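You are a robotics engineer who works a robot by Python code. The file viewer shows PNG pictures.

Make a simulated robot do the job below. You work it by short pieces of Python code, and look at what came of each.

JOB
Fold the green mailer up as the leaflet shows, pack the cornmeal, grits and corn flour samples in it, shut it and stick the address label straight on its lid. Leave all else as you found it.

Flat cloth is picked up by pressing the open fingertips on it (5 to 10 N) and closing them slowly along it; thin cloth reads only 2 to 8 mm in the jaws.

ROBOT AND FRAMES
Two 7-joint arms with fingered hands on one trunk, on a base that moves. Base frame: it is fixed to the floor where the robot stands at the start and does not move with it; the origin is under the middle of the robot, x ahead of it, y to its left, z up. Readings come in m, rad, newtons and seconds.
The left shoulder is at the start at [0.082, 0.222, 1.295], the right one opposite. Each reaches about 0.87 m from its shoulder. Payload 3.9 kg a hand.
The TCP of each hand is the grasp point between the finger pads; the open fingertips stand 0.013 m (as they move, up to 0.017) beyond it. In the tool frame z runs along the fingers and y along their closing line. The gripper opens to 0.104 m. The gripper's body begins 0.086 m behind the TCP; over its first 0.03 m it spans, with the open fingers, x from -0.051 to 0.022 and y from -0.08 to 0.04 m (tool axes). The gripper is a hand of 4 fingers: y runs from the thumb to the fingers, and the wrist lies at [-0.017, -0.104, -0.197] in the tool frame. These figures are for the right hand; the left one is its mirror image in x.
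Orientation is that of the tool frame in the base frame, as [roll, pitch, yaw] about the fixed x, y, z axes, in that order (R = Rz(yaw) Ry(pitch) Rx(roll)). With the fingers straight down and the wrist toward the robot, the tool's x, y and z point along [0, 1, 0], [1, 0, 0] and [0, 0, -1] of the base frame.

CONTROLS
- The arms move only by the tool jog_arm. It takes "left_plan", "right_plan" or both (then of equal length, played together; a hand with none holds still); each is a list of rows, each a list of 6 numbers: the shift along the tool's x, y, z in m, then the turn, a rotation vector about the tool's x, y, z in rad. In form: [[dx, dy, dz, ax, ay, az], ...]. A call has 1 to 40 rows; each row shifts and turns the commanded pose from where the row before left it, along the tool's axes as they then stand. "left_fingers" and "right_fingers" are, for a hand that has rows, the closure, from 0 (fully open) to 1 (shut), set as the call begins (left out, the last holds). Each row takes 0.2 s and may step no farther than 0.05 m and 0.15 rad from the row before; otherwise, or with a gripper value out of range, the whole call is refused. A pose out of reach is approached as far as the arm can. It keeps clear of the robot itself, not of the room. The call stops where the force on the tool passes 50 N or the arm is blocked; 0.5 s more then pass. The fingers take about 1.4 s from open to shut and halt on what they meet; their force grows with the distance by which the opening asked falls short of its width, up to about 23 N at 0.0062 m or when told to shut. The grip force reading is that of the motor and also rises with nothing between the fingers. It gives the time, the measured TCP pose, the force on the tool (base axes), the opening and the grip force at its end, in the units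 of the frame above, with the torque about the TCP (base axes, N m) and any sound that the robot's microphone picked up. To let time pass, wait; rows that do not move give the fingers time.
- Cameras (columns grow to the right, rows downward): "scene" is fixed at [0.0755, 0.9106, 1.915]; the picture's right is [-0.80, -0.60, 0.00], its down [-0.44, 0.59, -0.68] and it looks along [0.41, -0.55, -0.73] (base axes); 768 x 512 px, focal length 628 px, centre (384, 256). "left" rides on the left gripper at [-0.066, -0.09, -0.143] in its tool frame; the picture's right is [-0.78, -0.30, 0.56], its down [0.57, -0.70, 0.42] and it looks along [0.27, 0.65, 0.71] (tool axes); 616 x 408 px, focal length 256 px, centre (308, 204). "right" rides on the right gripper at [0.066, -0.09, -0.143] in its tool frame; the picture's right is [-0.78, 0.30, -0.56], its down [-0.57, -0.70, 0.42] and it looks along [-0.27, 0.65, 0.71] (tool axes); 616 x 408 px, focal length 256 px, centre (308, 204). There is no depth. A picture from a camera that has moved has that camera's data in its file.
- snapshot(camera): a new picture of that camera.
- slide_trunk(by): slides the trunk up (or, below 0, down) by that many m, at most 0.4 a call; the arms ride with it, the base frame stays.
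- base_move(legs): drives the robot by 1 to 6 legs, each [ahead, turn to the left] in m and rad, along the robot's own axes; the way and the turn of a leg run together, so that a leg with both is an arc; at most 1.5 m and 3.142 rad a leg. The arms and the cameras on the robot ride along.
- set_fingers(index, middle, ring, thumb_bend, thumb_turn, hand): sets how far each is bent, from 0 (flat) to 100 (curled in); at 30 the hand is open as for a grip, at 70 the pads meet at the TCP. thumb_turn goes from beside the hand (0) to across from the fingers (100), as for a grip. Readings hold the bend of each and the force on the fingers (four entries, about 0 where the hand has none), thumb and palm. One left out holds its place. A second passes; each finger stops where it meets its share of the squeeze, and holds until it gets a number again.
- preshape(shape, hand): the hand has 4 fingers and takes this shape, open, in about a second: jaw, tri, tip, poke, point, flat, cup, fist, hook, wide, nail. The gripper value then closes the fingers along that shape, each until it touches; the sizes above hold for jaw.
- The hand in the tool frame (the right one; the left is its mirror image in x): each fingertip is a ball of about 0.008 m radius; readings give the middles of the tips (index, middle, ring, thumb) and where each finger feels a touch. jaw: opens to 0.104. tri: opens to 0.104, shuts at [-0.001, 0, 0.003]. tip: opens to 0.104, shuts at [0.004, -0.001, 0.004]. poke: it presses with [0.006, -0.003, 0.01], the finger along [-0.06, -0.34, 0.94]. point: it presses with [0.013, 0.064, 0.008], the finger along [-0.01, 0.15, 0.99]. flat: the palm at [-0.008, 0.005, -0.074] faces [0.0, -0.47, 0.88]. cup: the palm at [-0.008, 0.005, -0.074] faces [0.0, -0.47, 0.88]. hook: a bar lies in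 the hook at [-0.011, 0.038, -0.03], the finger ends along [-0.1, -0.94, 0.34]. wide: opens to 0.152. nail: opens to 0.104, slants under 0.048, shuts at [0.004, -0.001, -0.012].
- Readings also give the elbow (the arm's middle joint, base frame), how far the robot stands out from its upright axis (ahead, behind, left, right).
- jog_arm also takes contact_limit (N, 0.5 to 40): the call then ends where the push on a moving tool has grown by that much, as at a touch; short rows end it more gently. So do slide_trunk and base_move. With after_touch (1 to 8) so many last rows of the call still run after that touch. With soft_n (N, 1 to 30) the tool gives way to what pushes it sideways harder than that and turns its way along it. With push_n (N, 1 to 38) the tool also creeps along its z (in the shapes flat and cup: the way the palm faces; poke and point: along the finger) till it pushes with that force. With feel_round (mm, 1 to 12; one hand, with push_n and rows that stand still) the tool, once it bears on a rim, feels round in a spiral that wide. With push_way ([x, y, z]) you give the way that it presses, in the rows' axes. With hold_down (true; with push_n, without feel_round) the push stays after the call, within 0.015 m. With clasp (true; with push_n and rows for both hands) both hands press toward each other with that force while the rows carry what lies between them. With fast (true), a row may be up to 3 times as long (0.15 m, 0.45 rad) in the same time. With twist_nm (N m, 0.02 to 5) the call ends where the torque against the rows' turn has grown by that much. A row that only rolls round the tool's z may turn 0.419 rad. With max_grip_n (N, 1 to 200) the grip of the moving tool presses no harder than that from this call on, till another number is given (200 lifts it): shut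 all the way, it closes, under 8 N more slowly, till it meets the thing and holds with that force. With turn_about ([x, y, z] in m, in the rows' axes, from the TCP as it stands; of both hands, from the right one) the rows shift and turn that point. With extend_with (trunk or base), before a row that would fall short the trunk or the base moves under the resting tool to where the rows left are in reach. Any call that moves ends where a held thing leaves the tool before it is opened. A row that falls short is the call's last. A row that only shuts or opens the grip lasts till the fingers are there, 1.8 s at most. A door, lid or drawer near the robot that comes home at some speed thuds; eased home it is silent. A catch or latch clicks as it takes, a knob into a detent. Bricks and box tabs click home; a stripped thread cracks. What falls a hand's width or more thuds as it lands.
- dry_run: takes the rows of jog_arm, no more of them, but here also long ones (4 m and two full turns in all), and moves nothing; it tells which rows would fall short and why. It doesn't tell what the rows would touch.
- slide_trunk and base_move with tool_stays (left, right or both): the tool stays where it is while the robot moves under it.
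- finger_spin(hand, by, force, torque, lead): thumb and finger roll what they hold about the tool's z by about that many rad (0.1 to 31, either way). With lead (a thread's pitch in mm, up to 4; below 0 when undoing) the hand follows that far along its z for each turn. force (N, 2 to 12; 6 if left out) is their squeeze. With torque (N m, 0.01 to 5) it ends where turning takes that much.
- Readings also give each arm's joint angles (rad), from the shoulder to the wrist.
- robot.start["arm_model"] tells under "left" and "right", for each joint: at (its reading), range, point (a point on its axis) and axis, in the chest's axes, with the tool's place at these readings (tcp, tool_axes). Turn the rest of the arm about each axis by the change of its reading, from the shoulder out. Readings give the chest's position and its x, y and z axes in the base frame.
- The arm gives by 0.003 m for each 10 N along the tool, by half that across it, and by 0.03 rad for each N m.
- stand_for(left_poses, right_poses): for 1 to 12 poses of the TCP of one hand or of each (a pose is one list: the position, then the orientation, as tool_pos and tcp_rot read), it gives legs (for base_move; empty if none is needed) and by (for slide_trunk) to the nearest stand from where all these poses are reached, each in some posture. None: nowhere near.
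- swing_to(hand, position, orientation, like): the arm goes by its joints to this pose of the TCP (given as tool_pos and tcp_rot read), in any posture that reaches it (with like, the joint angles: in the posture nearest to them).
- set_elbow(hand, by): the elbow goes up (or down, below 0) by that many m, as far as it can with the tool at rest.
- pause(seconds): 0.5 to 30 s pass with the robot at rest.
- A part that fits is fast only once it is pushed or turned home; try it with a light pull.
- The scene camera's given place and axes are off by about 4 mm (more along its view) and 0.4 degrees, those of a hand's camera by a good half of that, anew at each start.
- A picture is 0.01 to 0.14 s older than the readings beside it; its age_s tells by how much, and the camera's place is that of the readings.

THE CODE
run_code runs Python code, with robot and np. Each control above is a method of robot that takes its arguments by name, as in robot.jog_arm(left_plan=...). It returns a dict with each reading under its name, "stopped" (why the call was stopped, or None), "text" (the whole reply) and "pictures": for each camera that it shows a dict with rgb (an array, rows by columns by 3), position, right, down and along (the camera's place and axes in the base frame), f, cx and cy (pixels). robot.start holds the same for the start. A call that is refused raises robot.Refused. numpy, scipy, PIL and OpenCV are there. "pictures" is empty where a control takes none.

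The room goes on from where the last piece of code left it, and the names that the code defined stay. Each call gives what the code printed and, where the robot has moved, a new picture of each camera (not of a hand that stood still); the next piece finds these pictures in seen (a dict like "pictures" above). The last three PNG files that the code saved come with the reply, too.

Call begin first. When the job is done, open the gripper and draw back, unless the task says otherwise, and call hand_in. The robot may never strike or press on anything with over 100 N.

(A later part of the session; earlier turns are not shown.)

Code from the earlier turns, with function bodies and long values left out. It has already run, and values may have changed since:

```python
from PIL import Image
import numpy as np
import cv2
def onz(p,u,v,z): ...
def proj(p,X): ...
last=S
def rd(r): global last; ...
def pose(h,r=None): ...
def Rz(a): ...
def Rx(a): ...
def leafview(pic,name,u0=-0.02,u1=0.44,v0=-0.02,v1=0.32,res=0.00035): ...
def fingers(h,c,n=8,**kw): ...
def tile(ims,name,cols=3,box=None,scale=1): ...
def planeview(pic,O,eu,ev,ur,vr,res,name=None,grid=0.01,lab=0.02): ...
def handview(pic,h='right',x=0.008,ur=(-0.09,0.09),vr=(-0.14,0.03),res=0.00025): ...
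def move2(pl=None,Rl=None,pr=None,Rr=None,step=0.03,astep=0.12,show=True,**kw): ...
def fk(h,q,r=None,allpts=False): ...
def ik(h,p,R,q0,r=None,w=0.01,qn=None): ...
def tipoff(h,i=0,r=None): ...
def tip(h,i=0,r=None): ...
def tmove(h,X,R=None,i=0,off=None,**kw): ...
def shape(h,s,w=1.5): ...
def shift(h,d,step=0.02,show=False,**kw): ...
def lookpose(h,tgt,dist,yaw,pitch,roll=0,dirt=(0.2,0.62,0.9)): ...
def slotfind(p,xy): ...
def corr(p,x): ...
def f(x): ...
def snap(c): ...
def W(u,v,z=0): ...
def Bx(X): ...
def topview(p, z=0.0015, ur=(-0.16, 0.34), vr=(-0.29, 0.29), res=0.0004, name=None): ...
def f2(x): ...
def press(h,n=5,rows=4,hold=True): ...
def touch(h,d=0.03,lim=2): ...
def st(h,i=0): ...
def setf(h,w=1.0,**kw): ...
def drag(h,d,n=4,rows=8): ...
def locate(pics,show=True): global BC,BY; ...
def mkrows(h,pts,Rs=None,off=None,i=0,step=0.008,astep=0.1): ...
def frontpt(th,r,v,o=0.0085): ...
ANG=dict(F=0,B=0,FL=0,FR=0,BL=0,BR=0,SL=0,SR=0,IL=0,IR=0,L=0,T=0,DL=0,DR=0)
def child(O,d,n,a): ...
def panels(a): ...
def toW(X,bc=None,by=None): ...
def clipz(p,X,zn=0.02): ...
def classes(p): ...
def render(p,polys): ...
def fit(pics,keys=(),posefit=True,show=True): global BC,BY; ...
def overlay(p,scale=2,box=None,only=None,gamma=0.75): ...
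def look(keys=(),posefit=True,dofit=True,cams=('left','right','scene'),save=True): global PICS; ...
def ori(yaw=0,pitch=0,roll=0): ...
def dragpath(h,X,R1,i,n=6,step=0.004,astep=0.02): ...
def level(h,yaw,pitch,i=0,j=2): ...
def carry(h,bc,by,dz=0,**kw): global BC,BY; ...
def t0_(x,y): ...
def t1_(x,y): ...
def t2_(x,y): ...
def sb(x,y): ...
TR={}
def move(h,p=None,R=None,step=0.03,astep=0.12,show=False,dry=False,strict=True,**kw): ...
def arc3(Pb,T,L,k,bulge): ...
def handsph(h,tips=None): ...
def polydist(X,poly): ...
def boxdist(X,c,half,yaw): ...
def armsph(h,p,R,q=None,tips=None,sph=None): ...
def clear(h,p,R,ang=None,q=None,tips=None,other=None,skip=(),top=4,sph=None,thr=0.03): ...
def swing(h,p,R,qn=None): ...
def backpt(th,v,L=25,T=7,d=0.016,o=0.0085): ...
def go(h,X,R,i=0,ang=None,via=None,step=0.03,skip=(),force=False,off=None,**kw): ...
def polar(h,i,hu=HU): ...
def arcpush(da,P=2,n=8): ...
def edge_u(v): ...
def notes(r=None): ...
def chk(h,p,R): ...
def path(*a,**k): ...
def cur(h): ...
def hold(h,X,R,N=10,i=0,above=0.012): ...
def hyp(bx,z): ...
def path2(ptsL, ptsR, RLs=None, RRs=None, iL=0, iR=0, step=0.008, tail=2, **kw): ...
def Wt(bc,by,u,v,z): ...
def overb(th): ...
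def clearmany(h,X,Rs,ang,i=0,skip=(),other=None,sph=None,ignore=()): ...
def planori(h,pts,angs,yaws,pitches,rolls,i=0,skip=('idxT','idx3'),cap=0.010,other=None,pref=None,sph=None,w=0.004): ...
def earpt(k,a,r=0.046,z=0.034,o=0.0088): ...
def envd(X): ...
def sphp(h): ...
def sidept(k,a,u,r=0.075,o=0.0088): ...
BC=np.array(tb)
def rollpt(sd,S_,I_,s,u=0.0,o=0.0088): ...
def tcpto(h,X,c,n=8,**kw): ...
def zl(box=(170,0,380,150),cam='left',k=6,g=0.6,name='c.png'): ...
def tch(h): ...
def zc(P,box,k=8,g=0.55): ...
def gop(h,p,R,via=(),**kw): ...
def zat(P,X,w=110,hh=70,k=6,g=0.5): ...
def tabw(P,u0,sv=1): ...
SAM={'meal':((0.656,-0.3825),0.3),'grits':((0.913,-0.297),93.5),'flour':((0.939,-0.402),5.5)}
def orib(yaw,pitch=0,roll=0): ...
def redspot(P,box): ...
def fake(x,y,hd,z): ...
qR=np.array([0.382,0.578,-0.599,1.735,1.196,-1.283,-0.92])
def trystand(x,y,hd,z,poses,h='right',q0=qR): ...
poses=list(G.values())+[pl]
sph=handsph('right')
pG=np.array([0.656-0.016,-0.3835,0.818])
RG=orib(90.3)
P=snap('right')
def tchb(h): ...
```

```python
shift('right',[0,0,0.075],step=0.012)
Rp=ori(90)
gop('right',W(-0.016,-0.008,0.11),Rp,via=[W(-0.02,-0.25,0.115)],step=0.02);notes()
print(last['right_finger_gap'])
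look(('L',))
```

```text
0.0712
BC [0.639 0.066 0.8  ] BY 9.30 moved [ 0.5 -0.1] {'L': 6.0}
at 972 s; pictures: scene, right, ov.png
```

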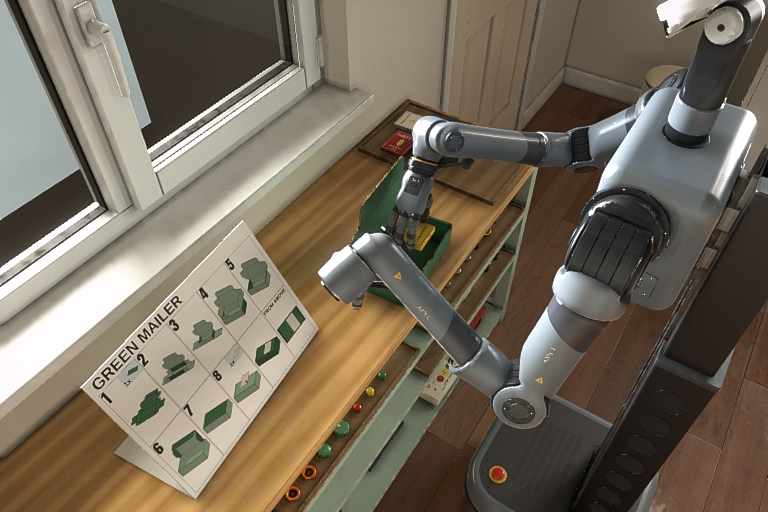

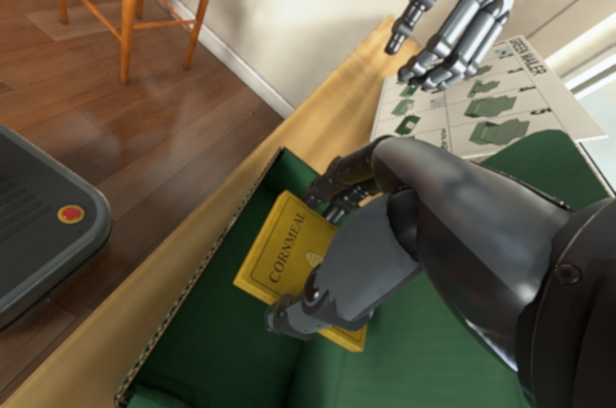

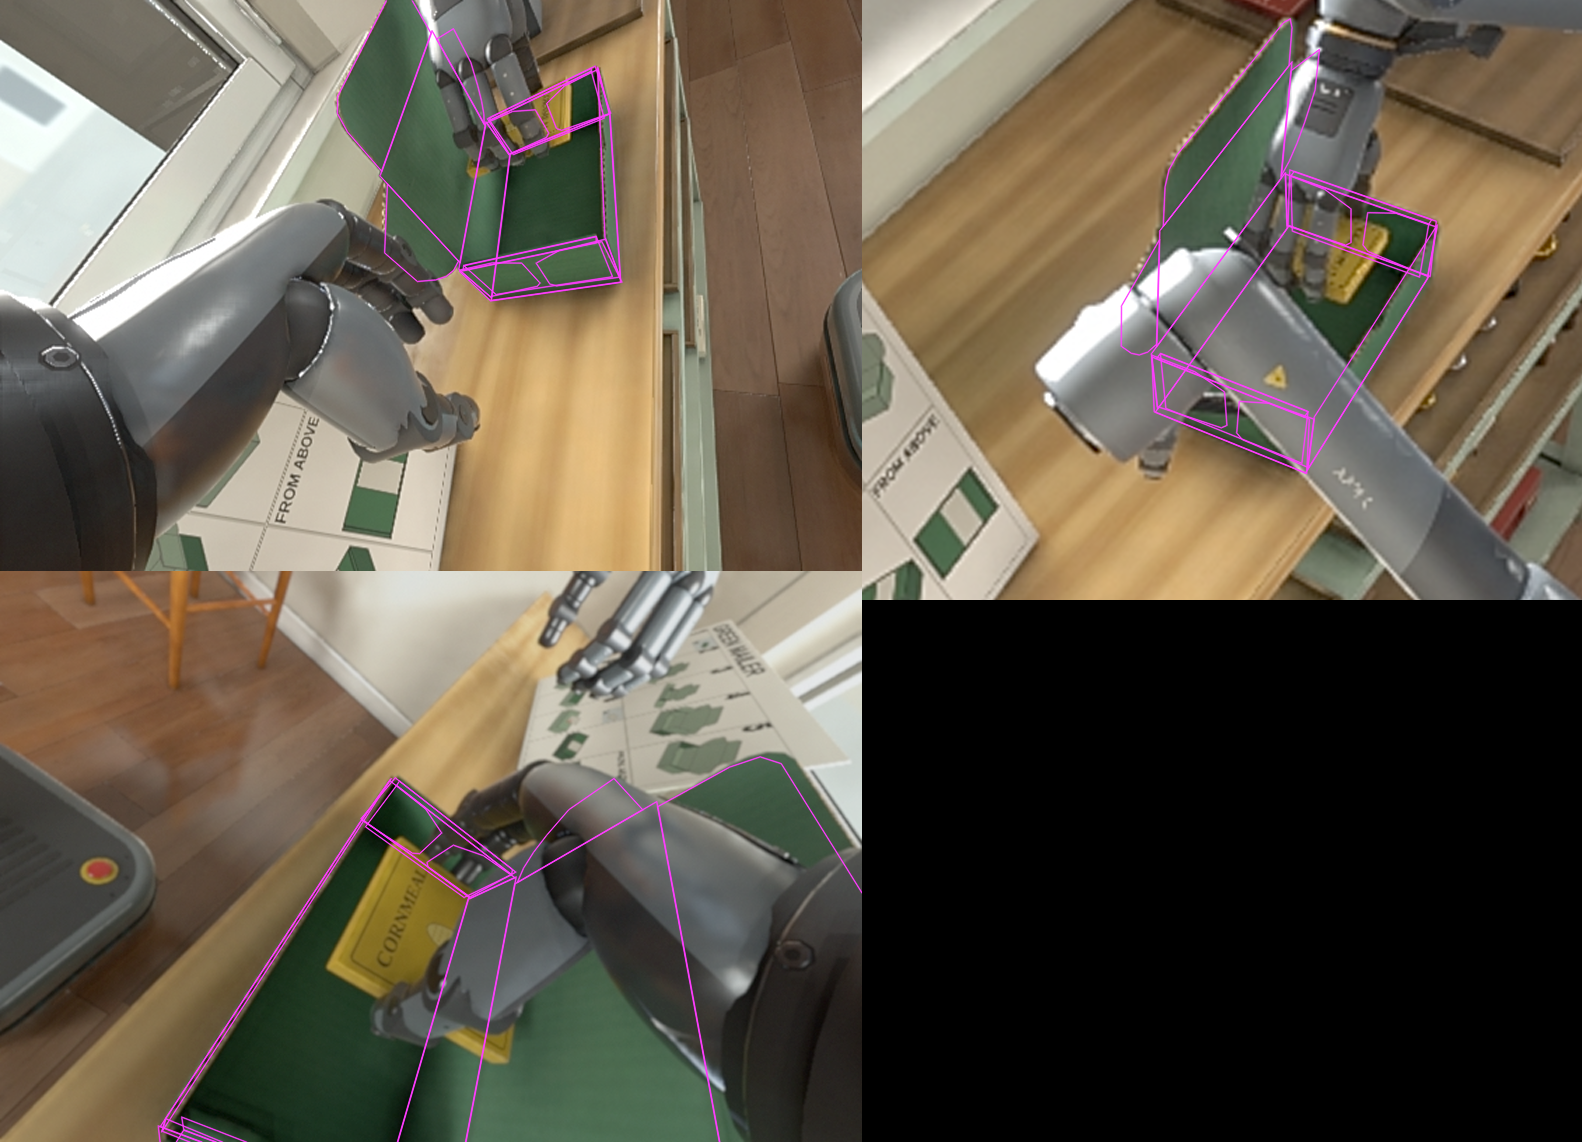

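```python
BY=9.0
def put(z0,u=-0.013,v=-0.008):
    gop('right',W(u,v,z0+0.008),ori(90),via=[W(u-0.002,v,0.07)],step=0.012,force=True);notes()
    touch('right',0.02,2);print('down at',np.round(Bx(pose('right')[0]),4),last['right_wrist_force'],last['stopped'])
    shift('right',[0,0,0.0005])
    fingers('right',0.16,6);print(last['right_finger_gap'],last['right_finger forces'])
    shift('right',[0,0,0.012],step=0.004)
    gop('right',W(u-0.006,v,0.11),ori(90),step=0.02,force=True);notes()
put(0.016)
look(('L',))
```

```text
down at [-0.0109 -0.0074  0.0173] [0.1, 0.3, 0.0] stopped in row 6 (right hand): the force on the tool changed by as much as was asked; the commanded pose now lies on the row's line, as far along as the tool got
0.0873 [0.1, 0.1, 0.1, 0.0, 0.1, 0.0]
BC [0.639  0.0655 0.8   ] BY 9.00 moved [-0.1 -0.5] {'L': 6.0}
at 981 s; pictures: scene, right, ov.png
```

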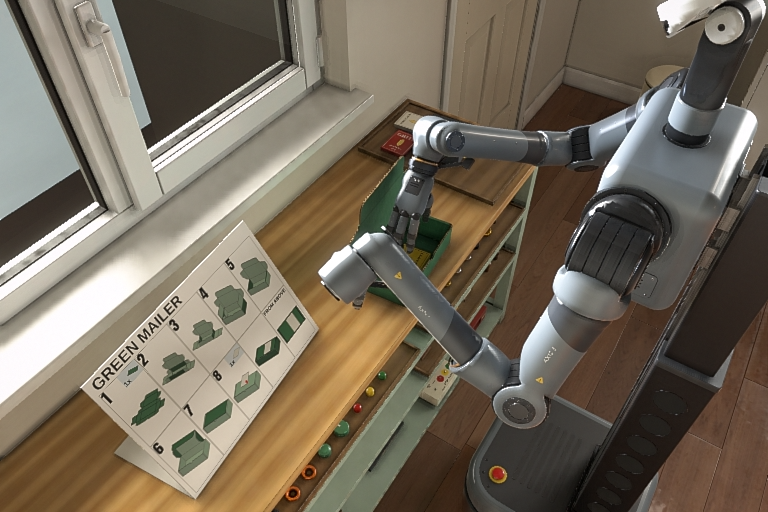

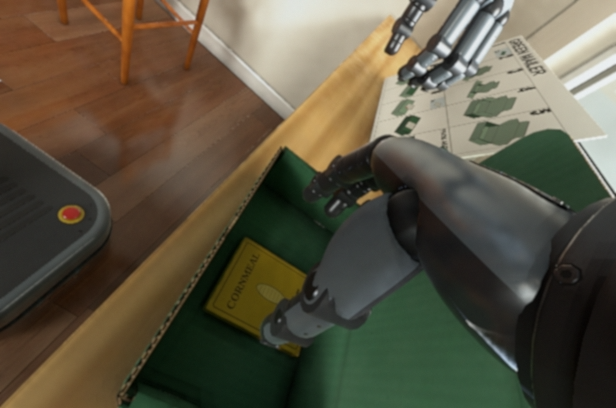

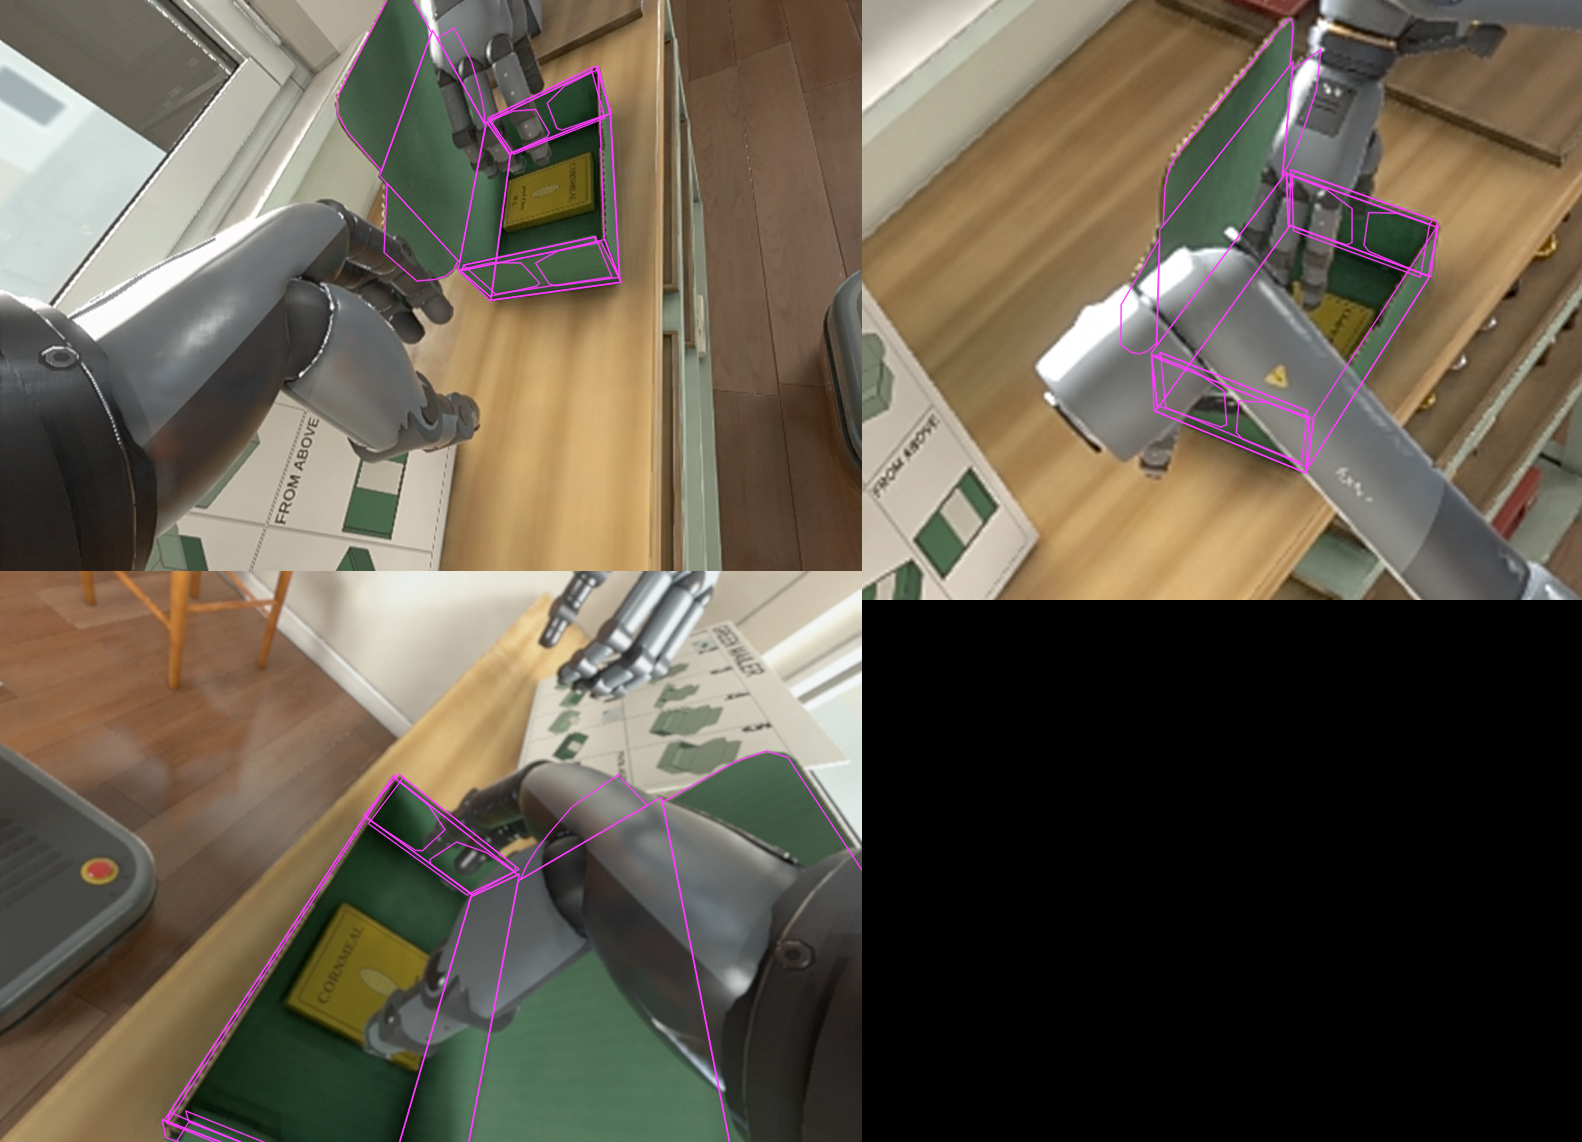

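```python
gop('right',np.array([0.53,-0.33,1.0]),orib(40),via=[W(-0.03,-0.02,0.17)])
gop('left',np.array([0.48,0.47,1.0]),orib(-40))
rd(robot.slide_trunk(by=0.19));notes()
print(pose('left')[0],pose('right')[0],last['left_elbow'],last['right_elbow'],last['chest position'])
def legs_to(x,y,hd):
    x0,y0,h0=last['robot x, y, heading'];a=np.arctan2(y-y0,x-x0);d=np.hypot(x-x0,y-y0)
    w=lambda t:float((t+np.pi)%(2*np.pi)-np.pi)
    if abs(w(a-h0))>np.pi/2: a=w(a+np.pi);d=-d
    return [[0.0,w(a-h0)],[float(d),0.0],[0.0,w(hd-a)]]
L=legs_to(0.24,-0.16,0.25);print(L)
rd(robot.base_move(legs=L));notes();print(last['robot x, y, heading'],pose('left')[0],pose('right')[0])
```

```text
[0.4805 0.471  1.1916] [ 0.5306 -0.3278  1.1882] [0.1208, 0.4197, 1.2397] [0.1446, -0.3874, 1.23] [0.1288, 0.0035, 1.4554]
[[0.0, -1.019634089941864], [0.20193545998660067, 0.0], [0.0, 1.2046340899418642]]
   >> stops so far: 1
   >> stopped in leg 3: the robot was blocked (the scanner: something stands in the base's way); the commanded pose is now the measured one
[0.2437, -0.1609, -0.899] [ 0.827  -0.1834  1.1916] [ 0.1997 -0.6801  1.1891]
at 998 s; pictures: scene, right, left
```

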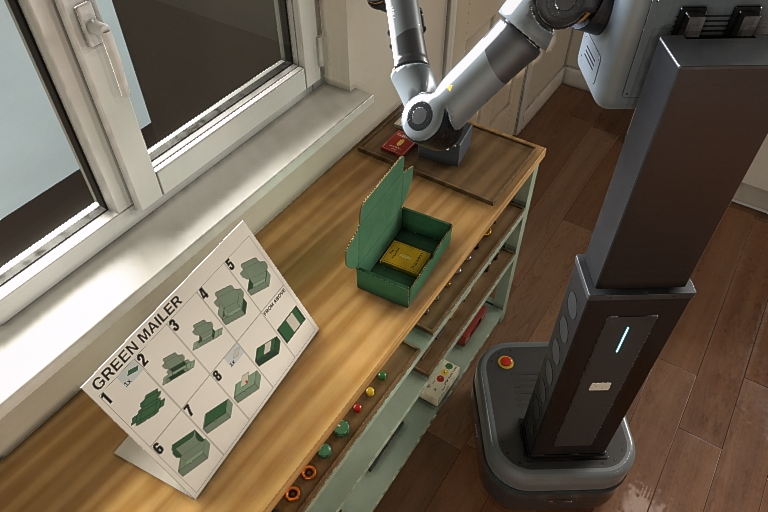

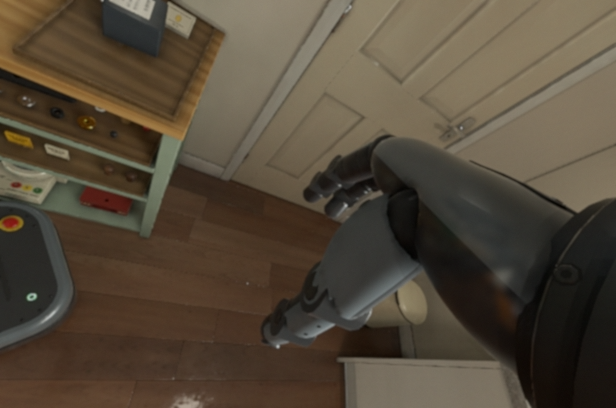

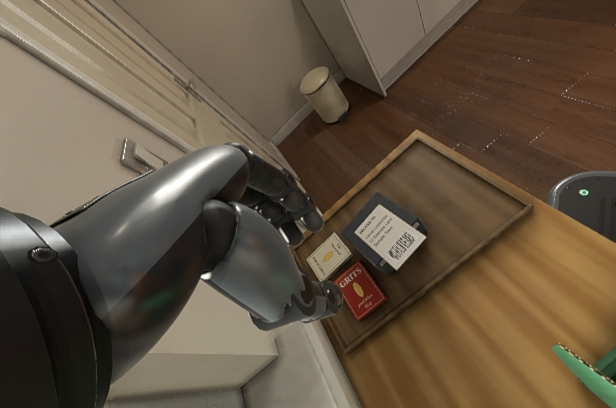

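```python
print(trystand(0.25,-0.2,0.2,1.17,poses))
rd(robot.base_move(legs=[[-0.08,0.0],[0.0,-0.6],[0.11,0.0],[0.0,1.7]]));notes();print(last['robot x, y, heading'])
x0=last['robot x, y, heading'][0]
if not last['stopped']:
    rd(robot.base_move(legs=[[float(0.248-x0),0.0]]));notes();print(last['robot x, y, heading'],pose('left')[0],pose('right')[0])
```

```text
['ok q4=2.34 m=0.17 el=0.34,0.96', 'ok q4=1.67 m=0.68 el=0.51,0.92', 'ok q4=0.99 m=0.46 el=0.61,1.04', 'ok q4=1.69 m=0.47 el=0.54,0.94']
   >> stops so far: 1
[0.2012, -0.2049, 0.217]
   >> stops so far: 1
[0.2493, -0.1938, 0.219] [0.5286 0.3207 1.188 ] [ 0.7002 -0.4615  1.1879]
at 1008 s; pictures: scene, right, left
```

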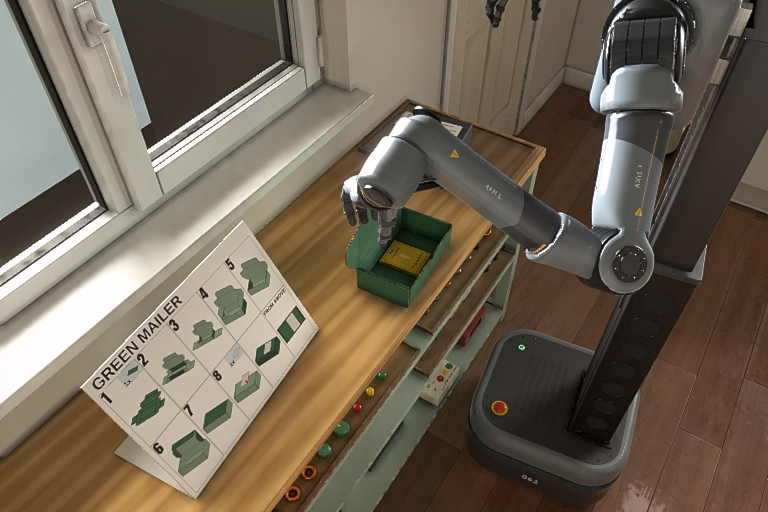

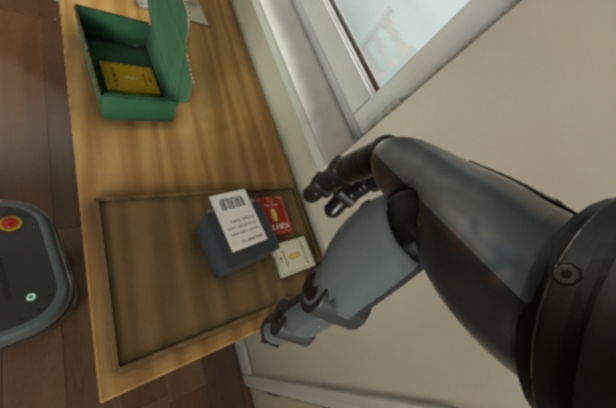

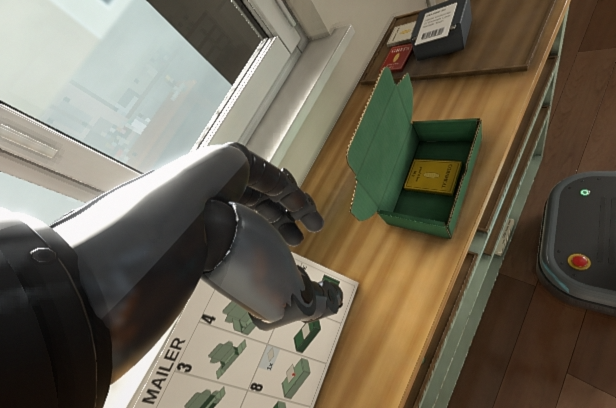

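```python
rd(robot.slide_trunk(by=-0.15));notes()
gop('right',np.array([0.80,-0.36,1.10]),orib(15,-10))
gop('left',np.array([0.53,0.33,1.08]),orib(-35,-10))
rd(robot.slide_trunk(by=-0.11));notes()
print(pose('left')[0],pose('right')[0],last['left_elbow'],last['right_elbow'],last['chest position'])
look(('L',))
sph=handsph('right');q0=np.array(last['right_joint angles'])
for yaw in (3.5,):
  for pitch in (0,4,8):
    for y in (-0.281,):
      for z in (0.82,0.86,0.9,0.95,1.0):
        p=np.array([0.912,y,z]);R=orib(yaw,pitch);q,e1,e2=ik('right',p,R,q0)
        print(pitch,y,z,round(e1,3),np.round(q,2),clear('right',p,R,None,q,other=cur('left'),sph=sph,thr=0.02,top=6))
```

```text
>> stops so far: 1
   >> stops so far: 1
[0.5305 0.33   0.9713] [ 0.7993 -0.3611  0.9896] [0.1861, 0.2217, 0.9861] [0.4285, -0.5403, 0.9526] [0.2464, -0.1968, 1.1958]
BC [0.637  0.0665 0.8   ] BY 8.60 moved [-1.8  1.3] {'L': 6.0}
0 -0.281 0.82 0.0 [ 0.32  0.34 -0.33  1.63  0.08 -1.26  0.61] stand-thT:-7 tray-midT:-5 table-midT:7 label-th1:15
0 -0.281 0.86 0.0 [ 0.36  0.37 -0.32  1.7   0.12 -1.36  0.6 ] stand-thT:-7 label-th2:11
0 -0.281 0.9 0.0 [ 0.4   0.39 -0.3   1.76  0.16 -1.46  0.6 ] stand-thT:-1 sill-idx1:6 label-thT:13
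0 -0.281 0.95 0.0 [ 0.48  0.42 -0.27  1.82  0.21 -1.58  0.6 ] sill-idx2:-4
0 -0.281 1.0 0.0 [ 0.57  0.44 -0.24  1.85  0.27 -1.69  0.6 ] sill-idx2:-3
4 -0.281 0.82 0.0 [ 0.37  0.35 -0.33  1.59  0.14 -1.33  0.59] tray-midT:-9 stand-thT:-7 table-midT:3 label-th1:18
4 -0.281 0.86 0.0 [ 0.4   0.37 -0.31  1.67  0.18 -1.43  0.59] stand-thT:-7 label-th2:12 sill-palm:17
4 -0.281 0.9 0.0 [ 0.45  0.4  -0.29  1.72  0.21 -1.52  0.59] stand-thT:1 sill-idx1:5 label-thT:15
4 -0.281 0.95 0.0 [ 0.52  0.42 -0.26  1.77  0.26 -1.64  0.59] sill-idx1:-4
4 -0.281 1.0 0.0 [ 0.61  0.44 -0.24  1.8   0.32 -1.75  0.59] sill-idx2:-4
8 -0.281 0.82 0.0 [ 0.41  0.35 -0.32  1.55  0.2  -1.39  0.58] tray-midT:-12 stand-thT:-7 table-midT:0
8 -0.281 0.86 0.0 [ 0.45  0.38 -0.3   1.62  0.23 -1.49  0.58] stand-thT:-7 label-th3:14 sill-palm:14
8 -0.281 0.9 0.0 [ 0.5   0.4  -0.28  1.67  0.27 -1.58  0.58] sill-idx1:2 stand-thT:4 label-thT:17
8 -0.281 0.95 0.0 [ 0.57  0.42 -0.26  1.72  0.31 -1.69  0.58] sill-idx1:-6
8 -0.281 1.0 0.0 [ 0.65  0.44 -0.23  1.74  0.36 -1.8   0.59] sill-idx2:-5
at 1015 s; pictures: scene, right, left, ov.png
```

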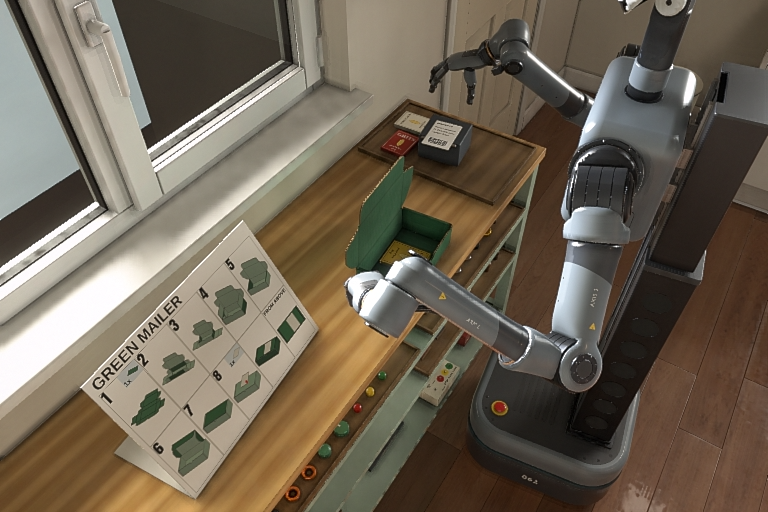

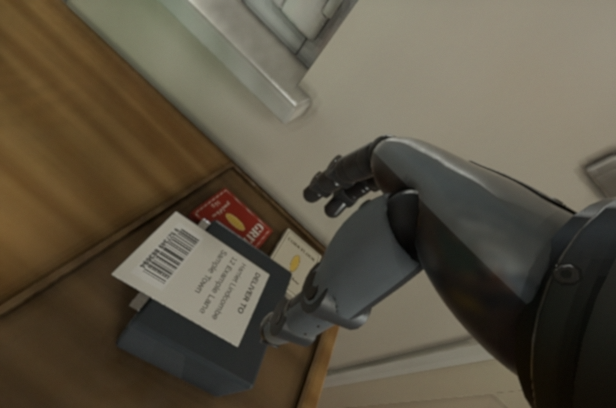

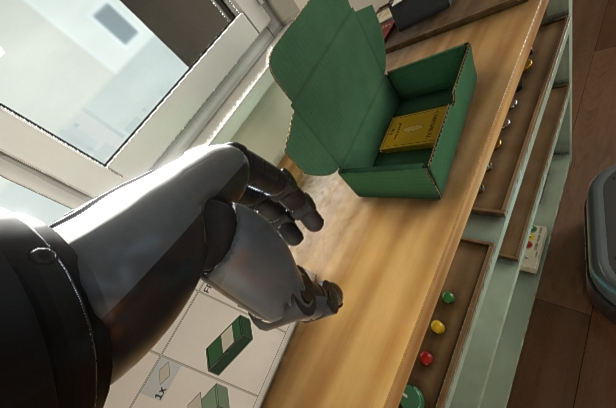

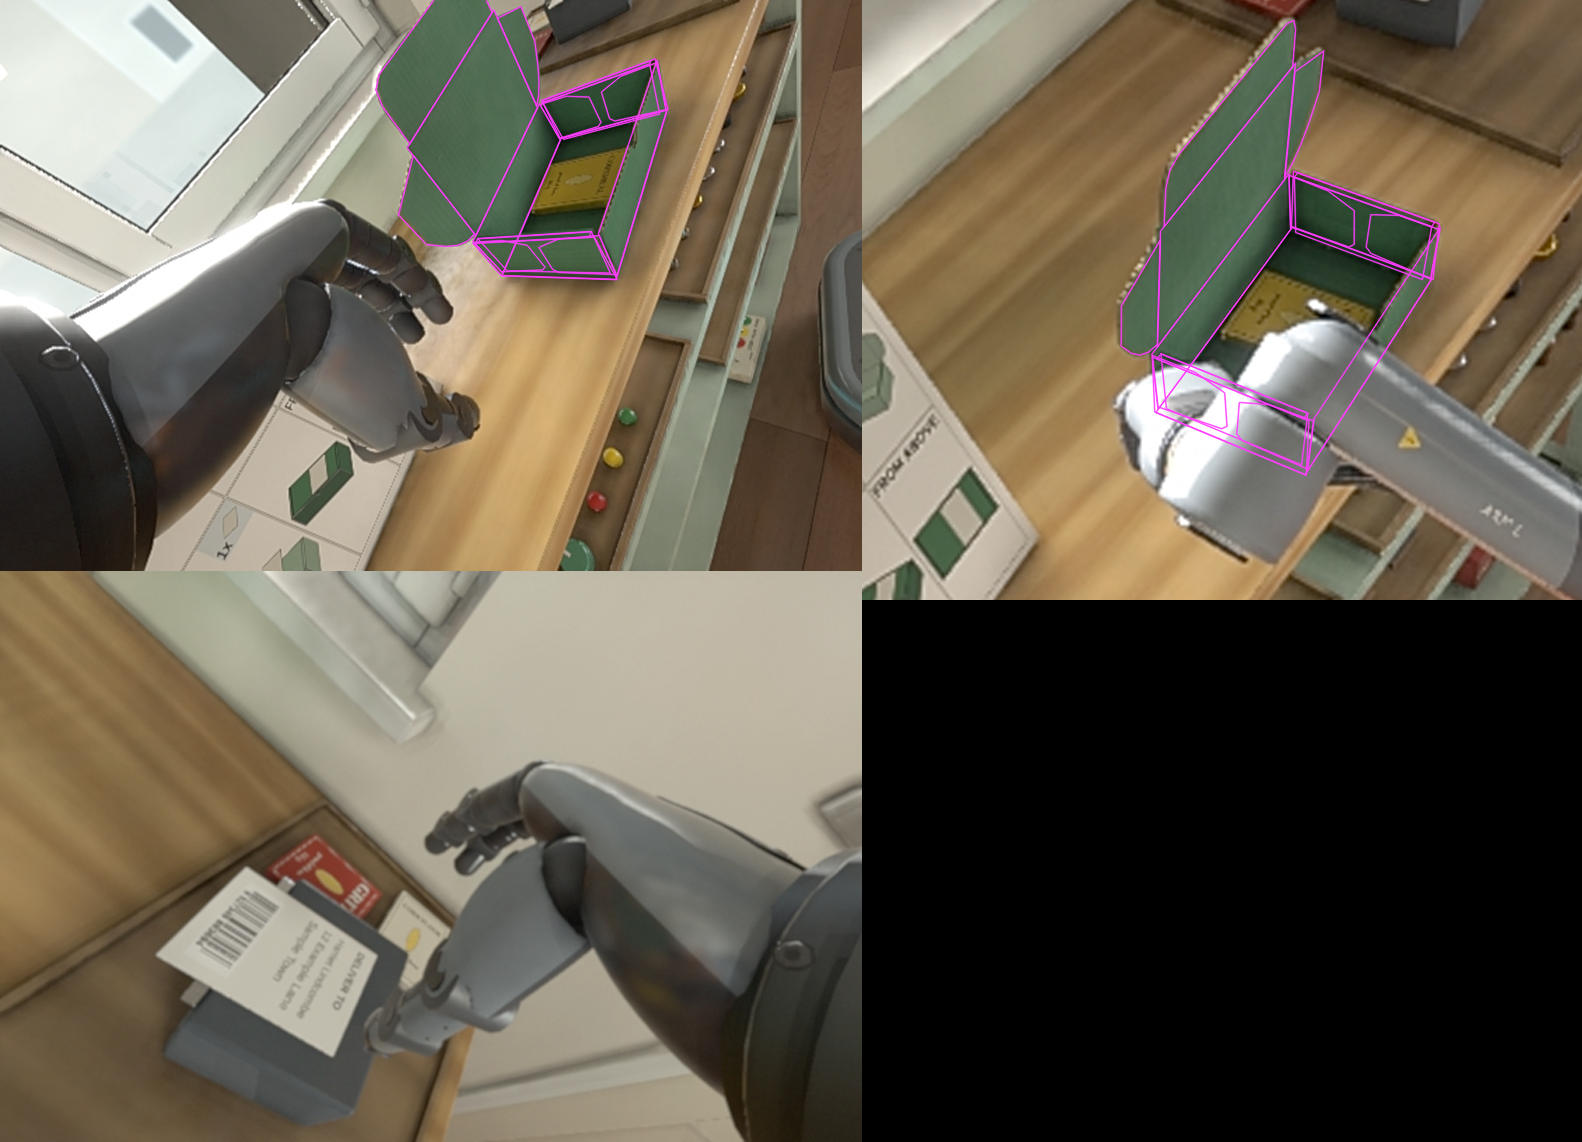

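```python
RG=orib(3.5);pG=np.array([0.912,-0.279,0.82])
gop('right',np.array([0.895,-0.281,0.915]),RG,via=[np.array([0.85,-0.30,0.95])],force=True)
gop('right',np.array([0.912,-0.279,0.905]),RG,force=True)
P=snap('right');Ps=snap('scene')
def mark(P,pts,box,k=4,g=0.8):
    a=np.ascontiguousarray(zc(P,box,k,g))
    for X in pts:
        u,v=np.array(proj(P,np.array(X,float))).ravel()[:2]
        cv2.drawMarker(a,(int((u+0.5-box[0])*k),int((v+0.5-box[1])*k)),(0,255,255),cv2.MARKER_CROSS,14,1)
    return a
def rect(c,yaw,z,hl=0.049,hw=0.0375):
    R=Rz(yaw);return [np.array([c[0],c[1],z])+R@np.array([a*hl,b*hw,0]) for a,b in ((1,1),(1,-1),(-1,-1),(-1,1))]
pts=rect(*SAM['grits'],0.819)+rect(*SAM['flour'],0.819)+[(0.843,-0.285,0.881),(0.867,-0.389,0.881),TR['labBL'],TR['labBR']]
Image.fromarray(mark(P,pts,(60,120,400,408))).save('c.png')
```

```text
at 1018 s; pictures: scene, right, c.png
```

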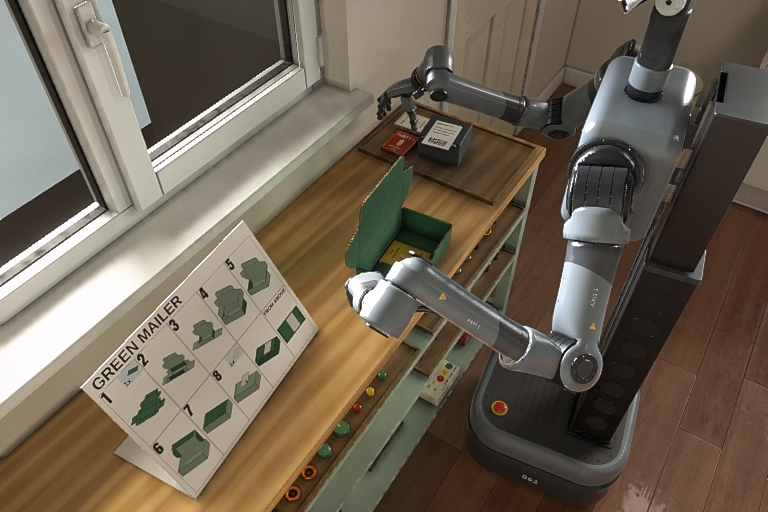

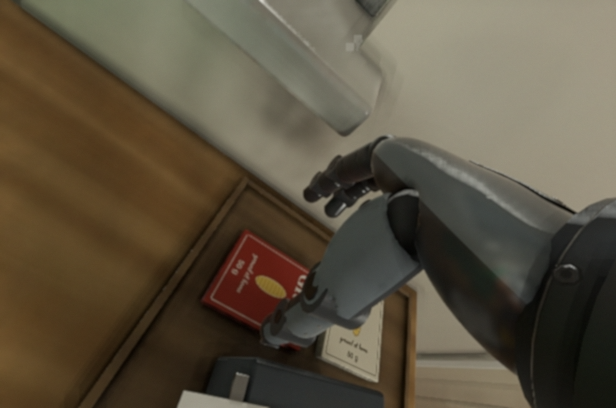

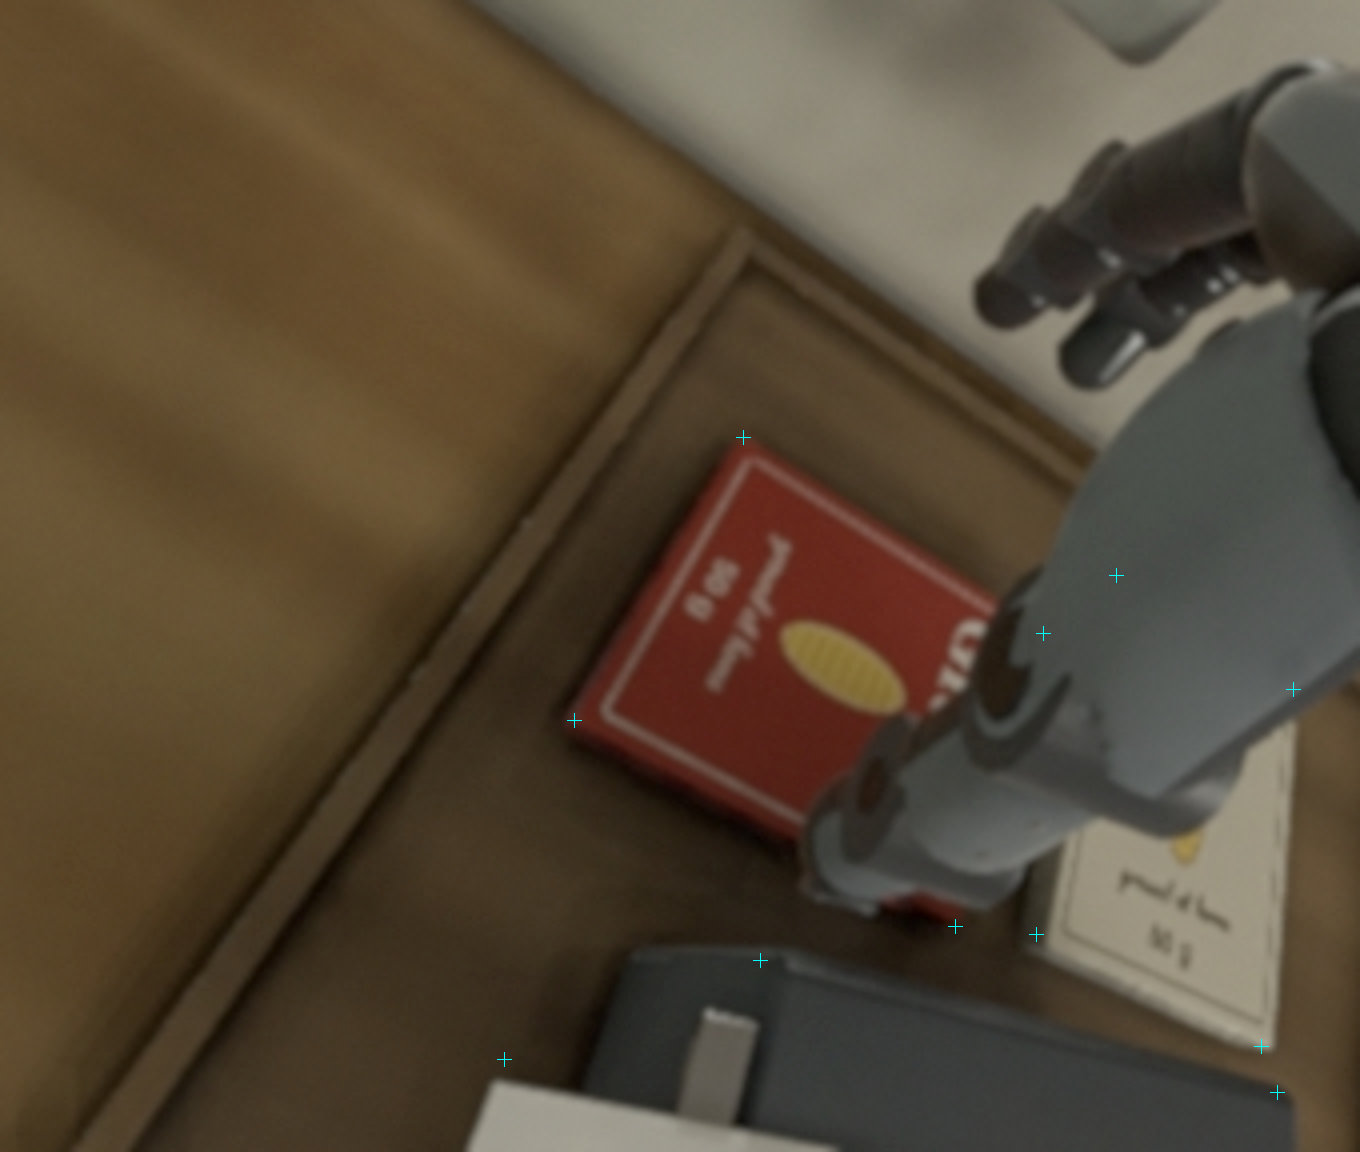

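```python
shift('right',[0,0,-0.095],step=0.004,contact_limit=1.5);print(np.round(pose('right')[0],4),last['right_wrist_force'],last['right_finger forces'],last['stopped'])
if pose('right')[0][2]<0.823:
    fingers('right',1.0,8,max_grip_n=12);notes();tchb('right');print(last['right_finger_gap'],last['right_mean force'])
    shift('right',[0,0,0.02],step=0.004);notes();rd(robot.pause(seconds=0.6));tchb('right');print(last['right_finger_gap'],last.get('right_mean force'))
```

```text
[ 0.9112 -0.2761  0.8205] [0.4, 0.1, 0.9] [0.0, 0.5, 0.0, 0.0, 0.0, 0.1] stopped in row 23 (right hand): the force on the tool changed by as much as was asked; the commanded pose now lies on the row's line, as far along as the tool got
   >> stops so far: 1
 touch 0 [ 0.9486 -0.2626  0.8175] tip [ 0.9547 -0.2625  0.8174] 6.1
 touch 1 [ 0.9514 -0.2859  0.8165] tip [ 0.9565 -0.2848  0.817 ] 4.6
 touch 2 [ 0.9517 -0.3059  0.8198] tip [ 0.9576 -0.3066  0.8207] 1.4
 touch 3 [ 0.8754 -0.2782  0.818 ] tip [ 0.8686 -0.279   0.8175] 11.4
0.0716 [0.03, 0.09, 0.35]
   >> stops so far: 1
 touch 0 [ 0.9491 -0.2645  0.8362] tip [ 0.9551 -0.2641  0.8368] 6.0
 touch 1 [ 0.9506 -0.2863  0.8362] tip [ 0.9569 -0.2863  0.8364] 3.7
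 touch 2 [ 0.9519 -0.3085  0.8392] tip [ 0.958  -0.3082  0.8401] 1.3
 touch 3 [ 0.875  -0.2806  0.837 ] tip [ 0.8691 -0.281   0.8368] 10.9
0.0706 [-0.13, 0.27, -0.71]
at 1028 s; pictures: scene, right
```

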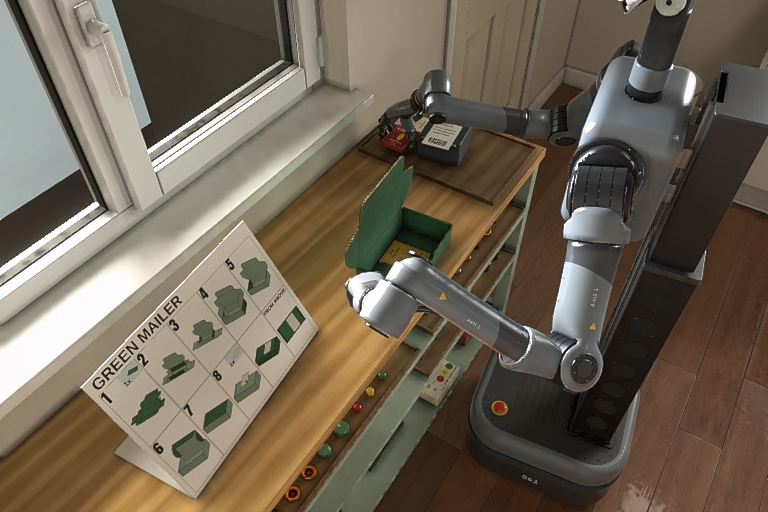

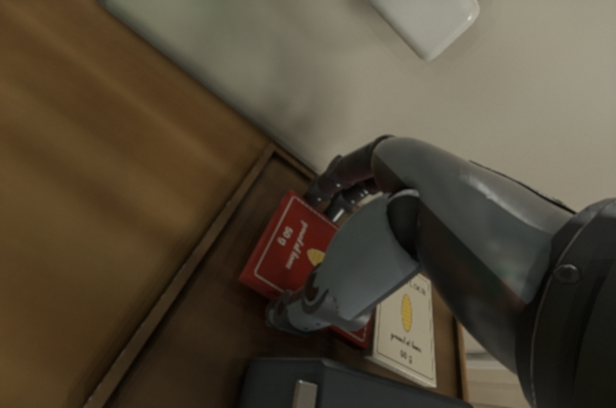

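```python
gop('right',np.array([0.912,-0.279,0.912]),RG,step=0.012,force=True)
gop('right',np.array([0.84,-0.29,0.94]),RG,step=0.015)
gop('right',W(-0.005,-0.30,0.135),ori(60),step=0.02)
gop('right',W(-0.02,-0.22,0.125),ori(90),step=0.02)
gop('right',W(-0.02,-0.008,0.11),ori(90),step=0.02);notes()
print(last['right_finger_gap'],np.round(last['right_joint angles'],2))
look(('L',))
```

```text
warn s=0.33 stand-th2:-3 0.0 0.0
   >> stops so far: 1
0.0706 [ 0.71  0.22 -0.91  1.9   0.87 -1.37 -0.13]
BC [0.642 0.066 0.8  ] BY 10.00 moved [ 4.9 -1.2] {'L': 7.0}
at 1038 s; pictures: scene, right, ov.png
```

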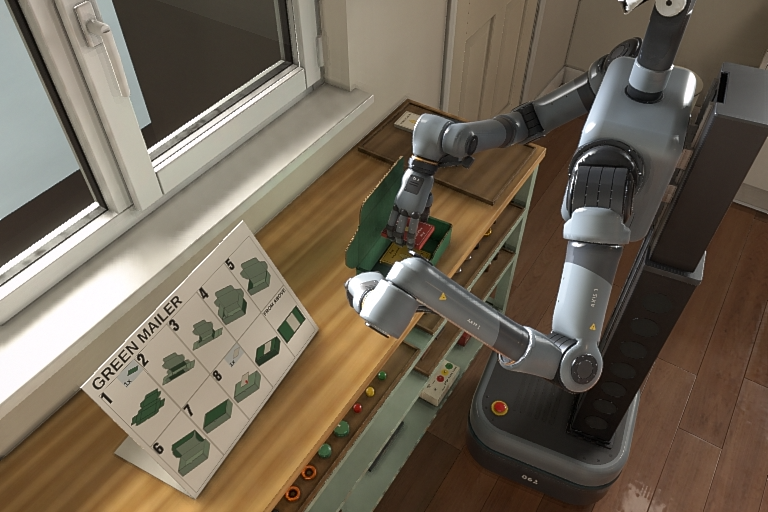

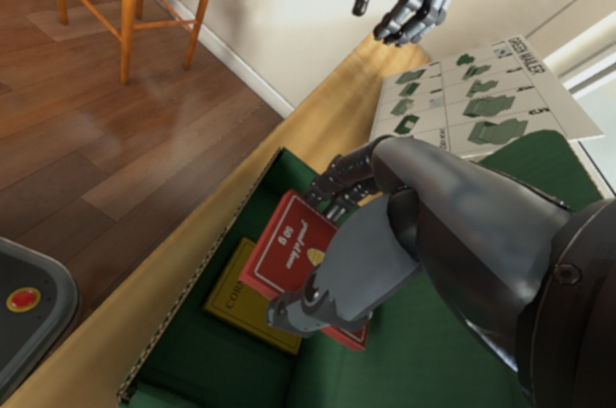

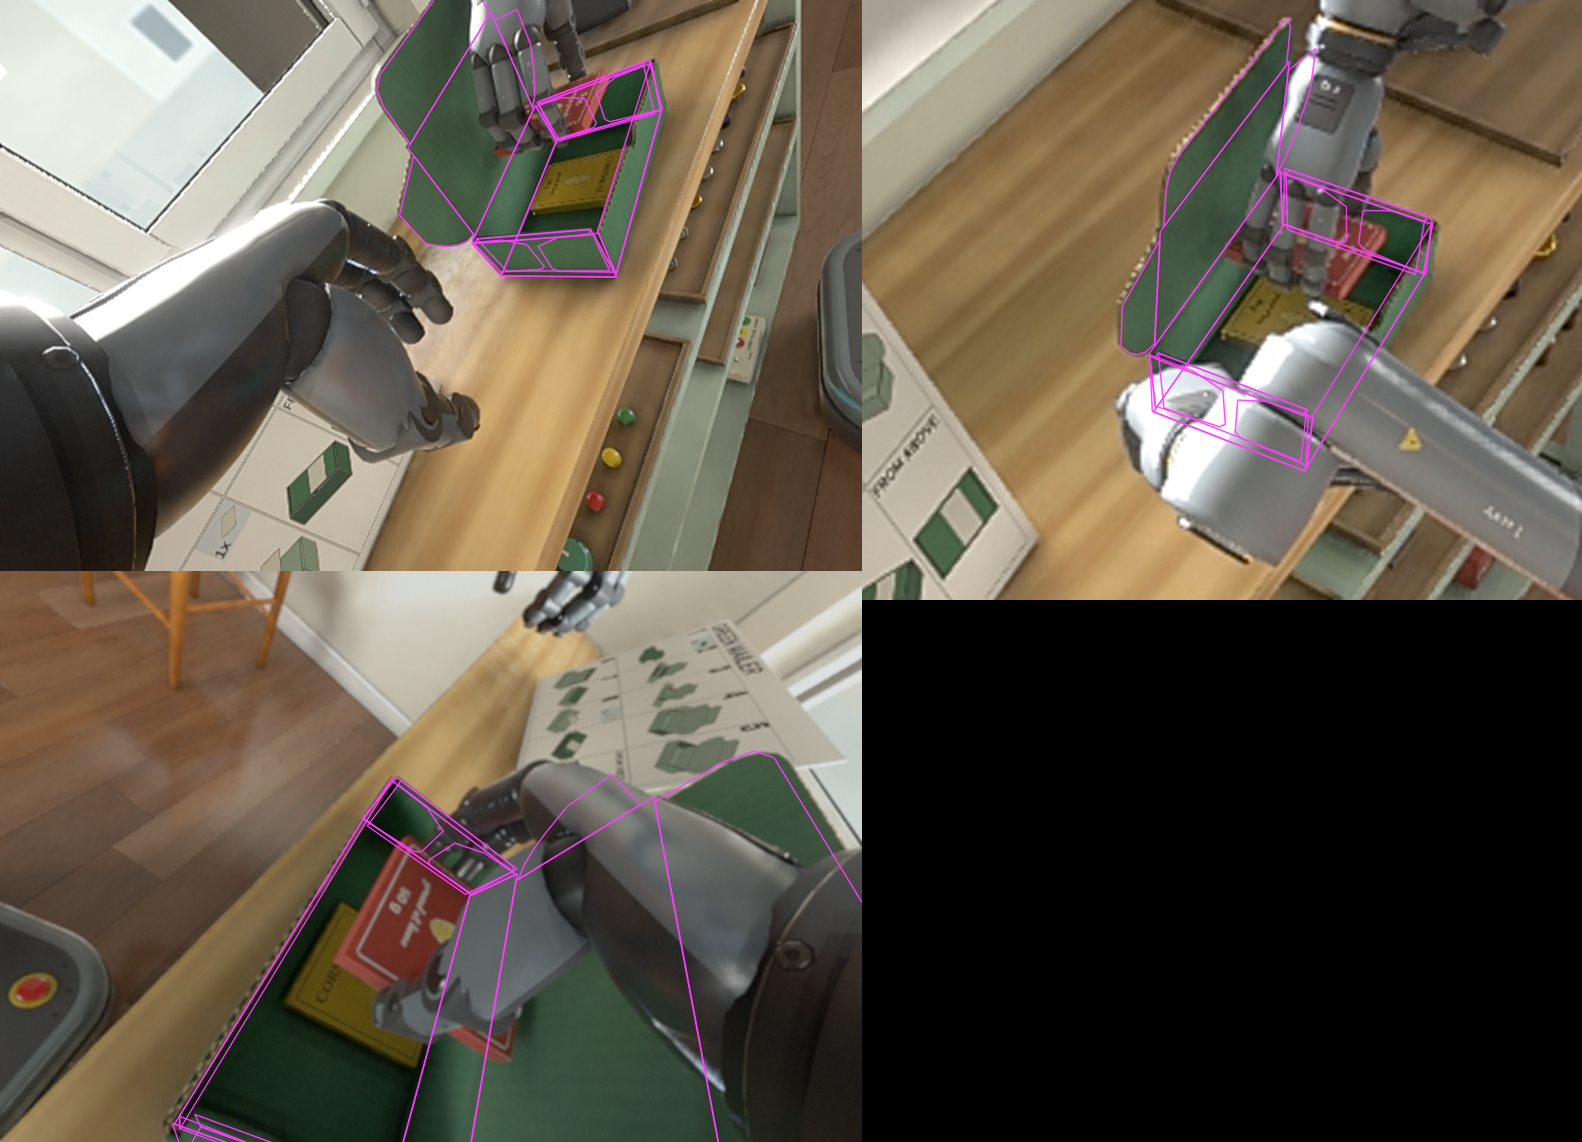

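```python
BC[:]=[0.639,0.0657,0.8];BY=9.0;ANG['L']=6
put(0.031,u=-0.015)
look(dofit=False)
```

```text
>> stops so far: 1
down at [-0.0148 -0.0068  0.0279] [0.2, 0.1, 0.1] stopped in row 8 (right hand): the force on the tool changed by as much as was asked; the commanded pose now lies on the row's line, as far along as the tool got
0.0874 [0.1, 0.1, 0.1, 0.0, 0.0, 0.0]
   >> stops so far: 1
at 1048 s; pictures: scene, right, ov.png
```

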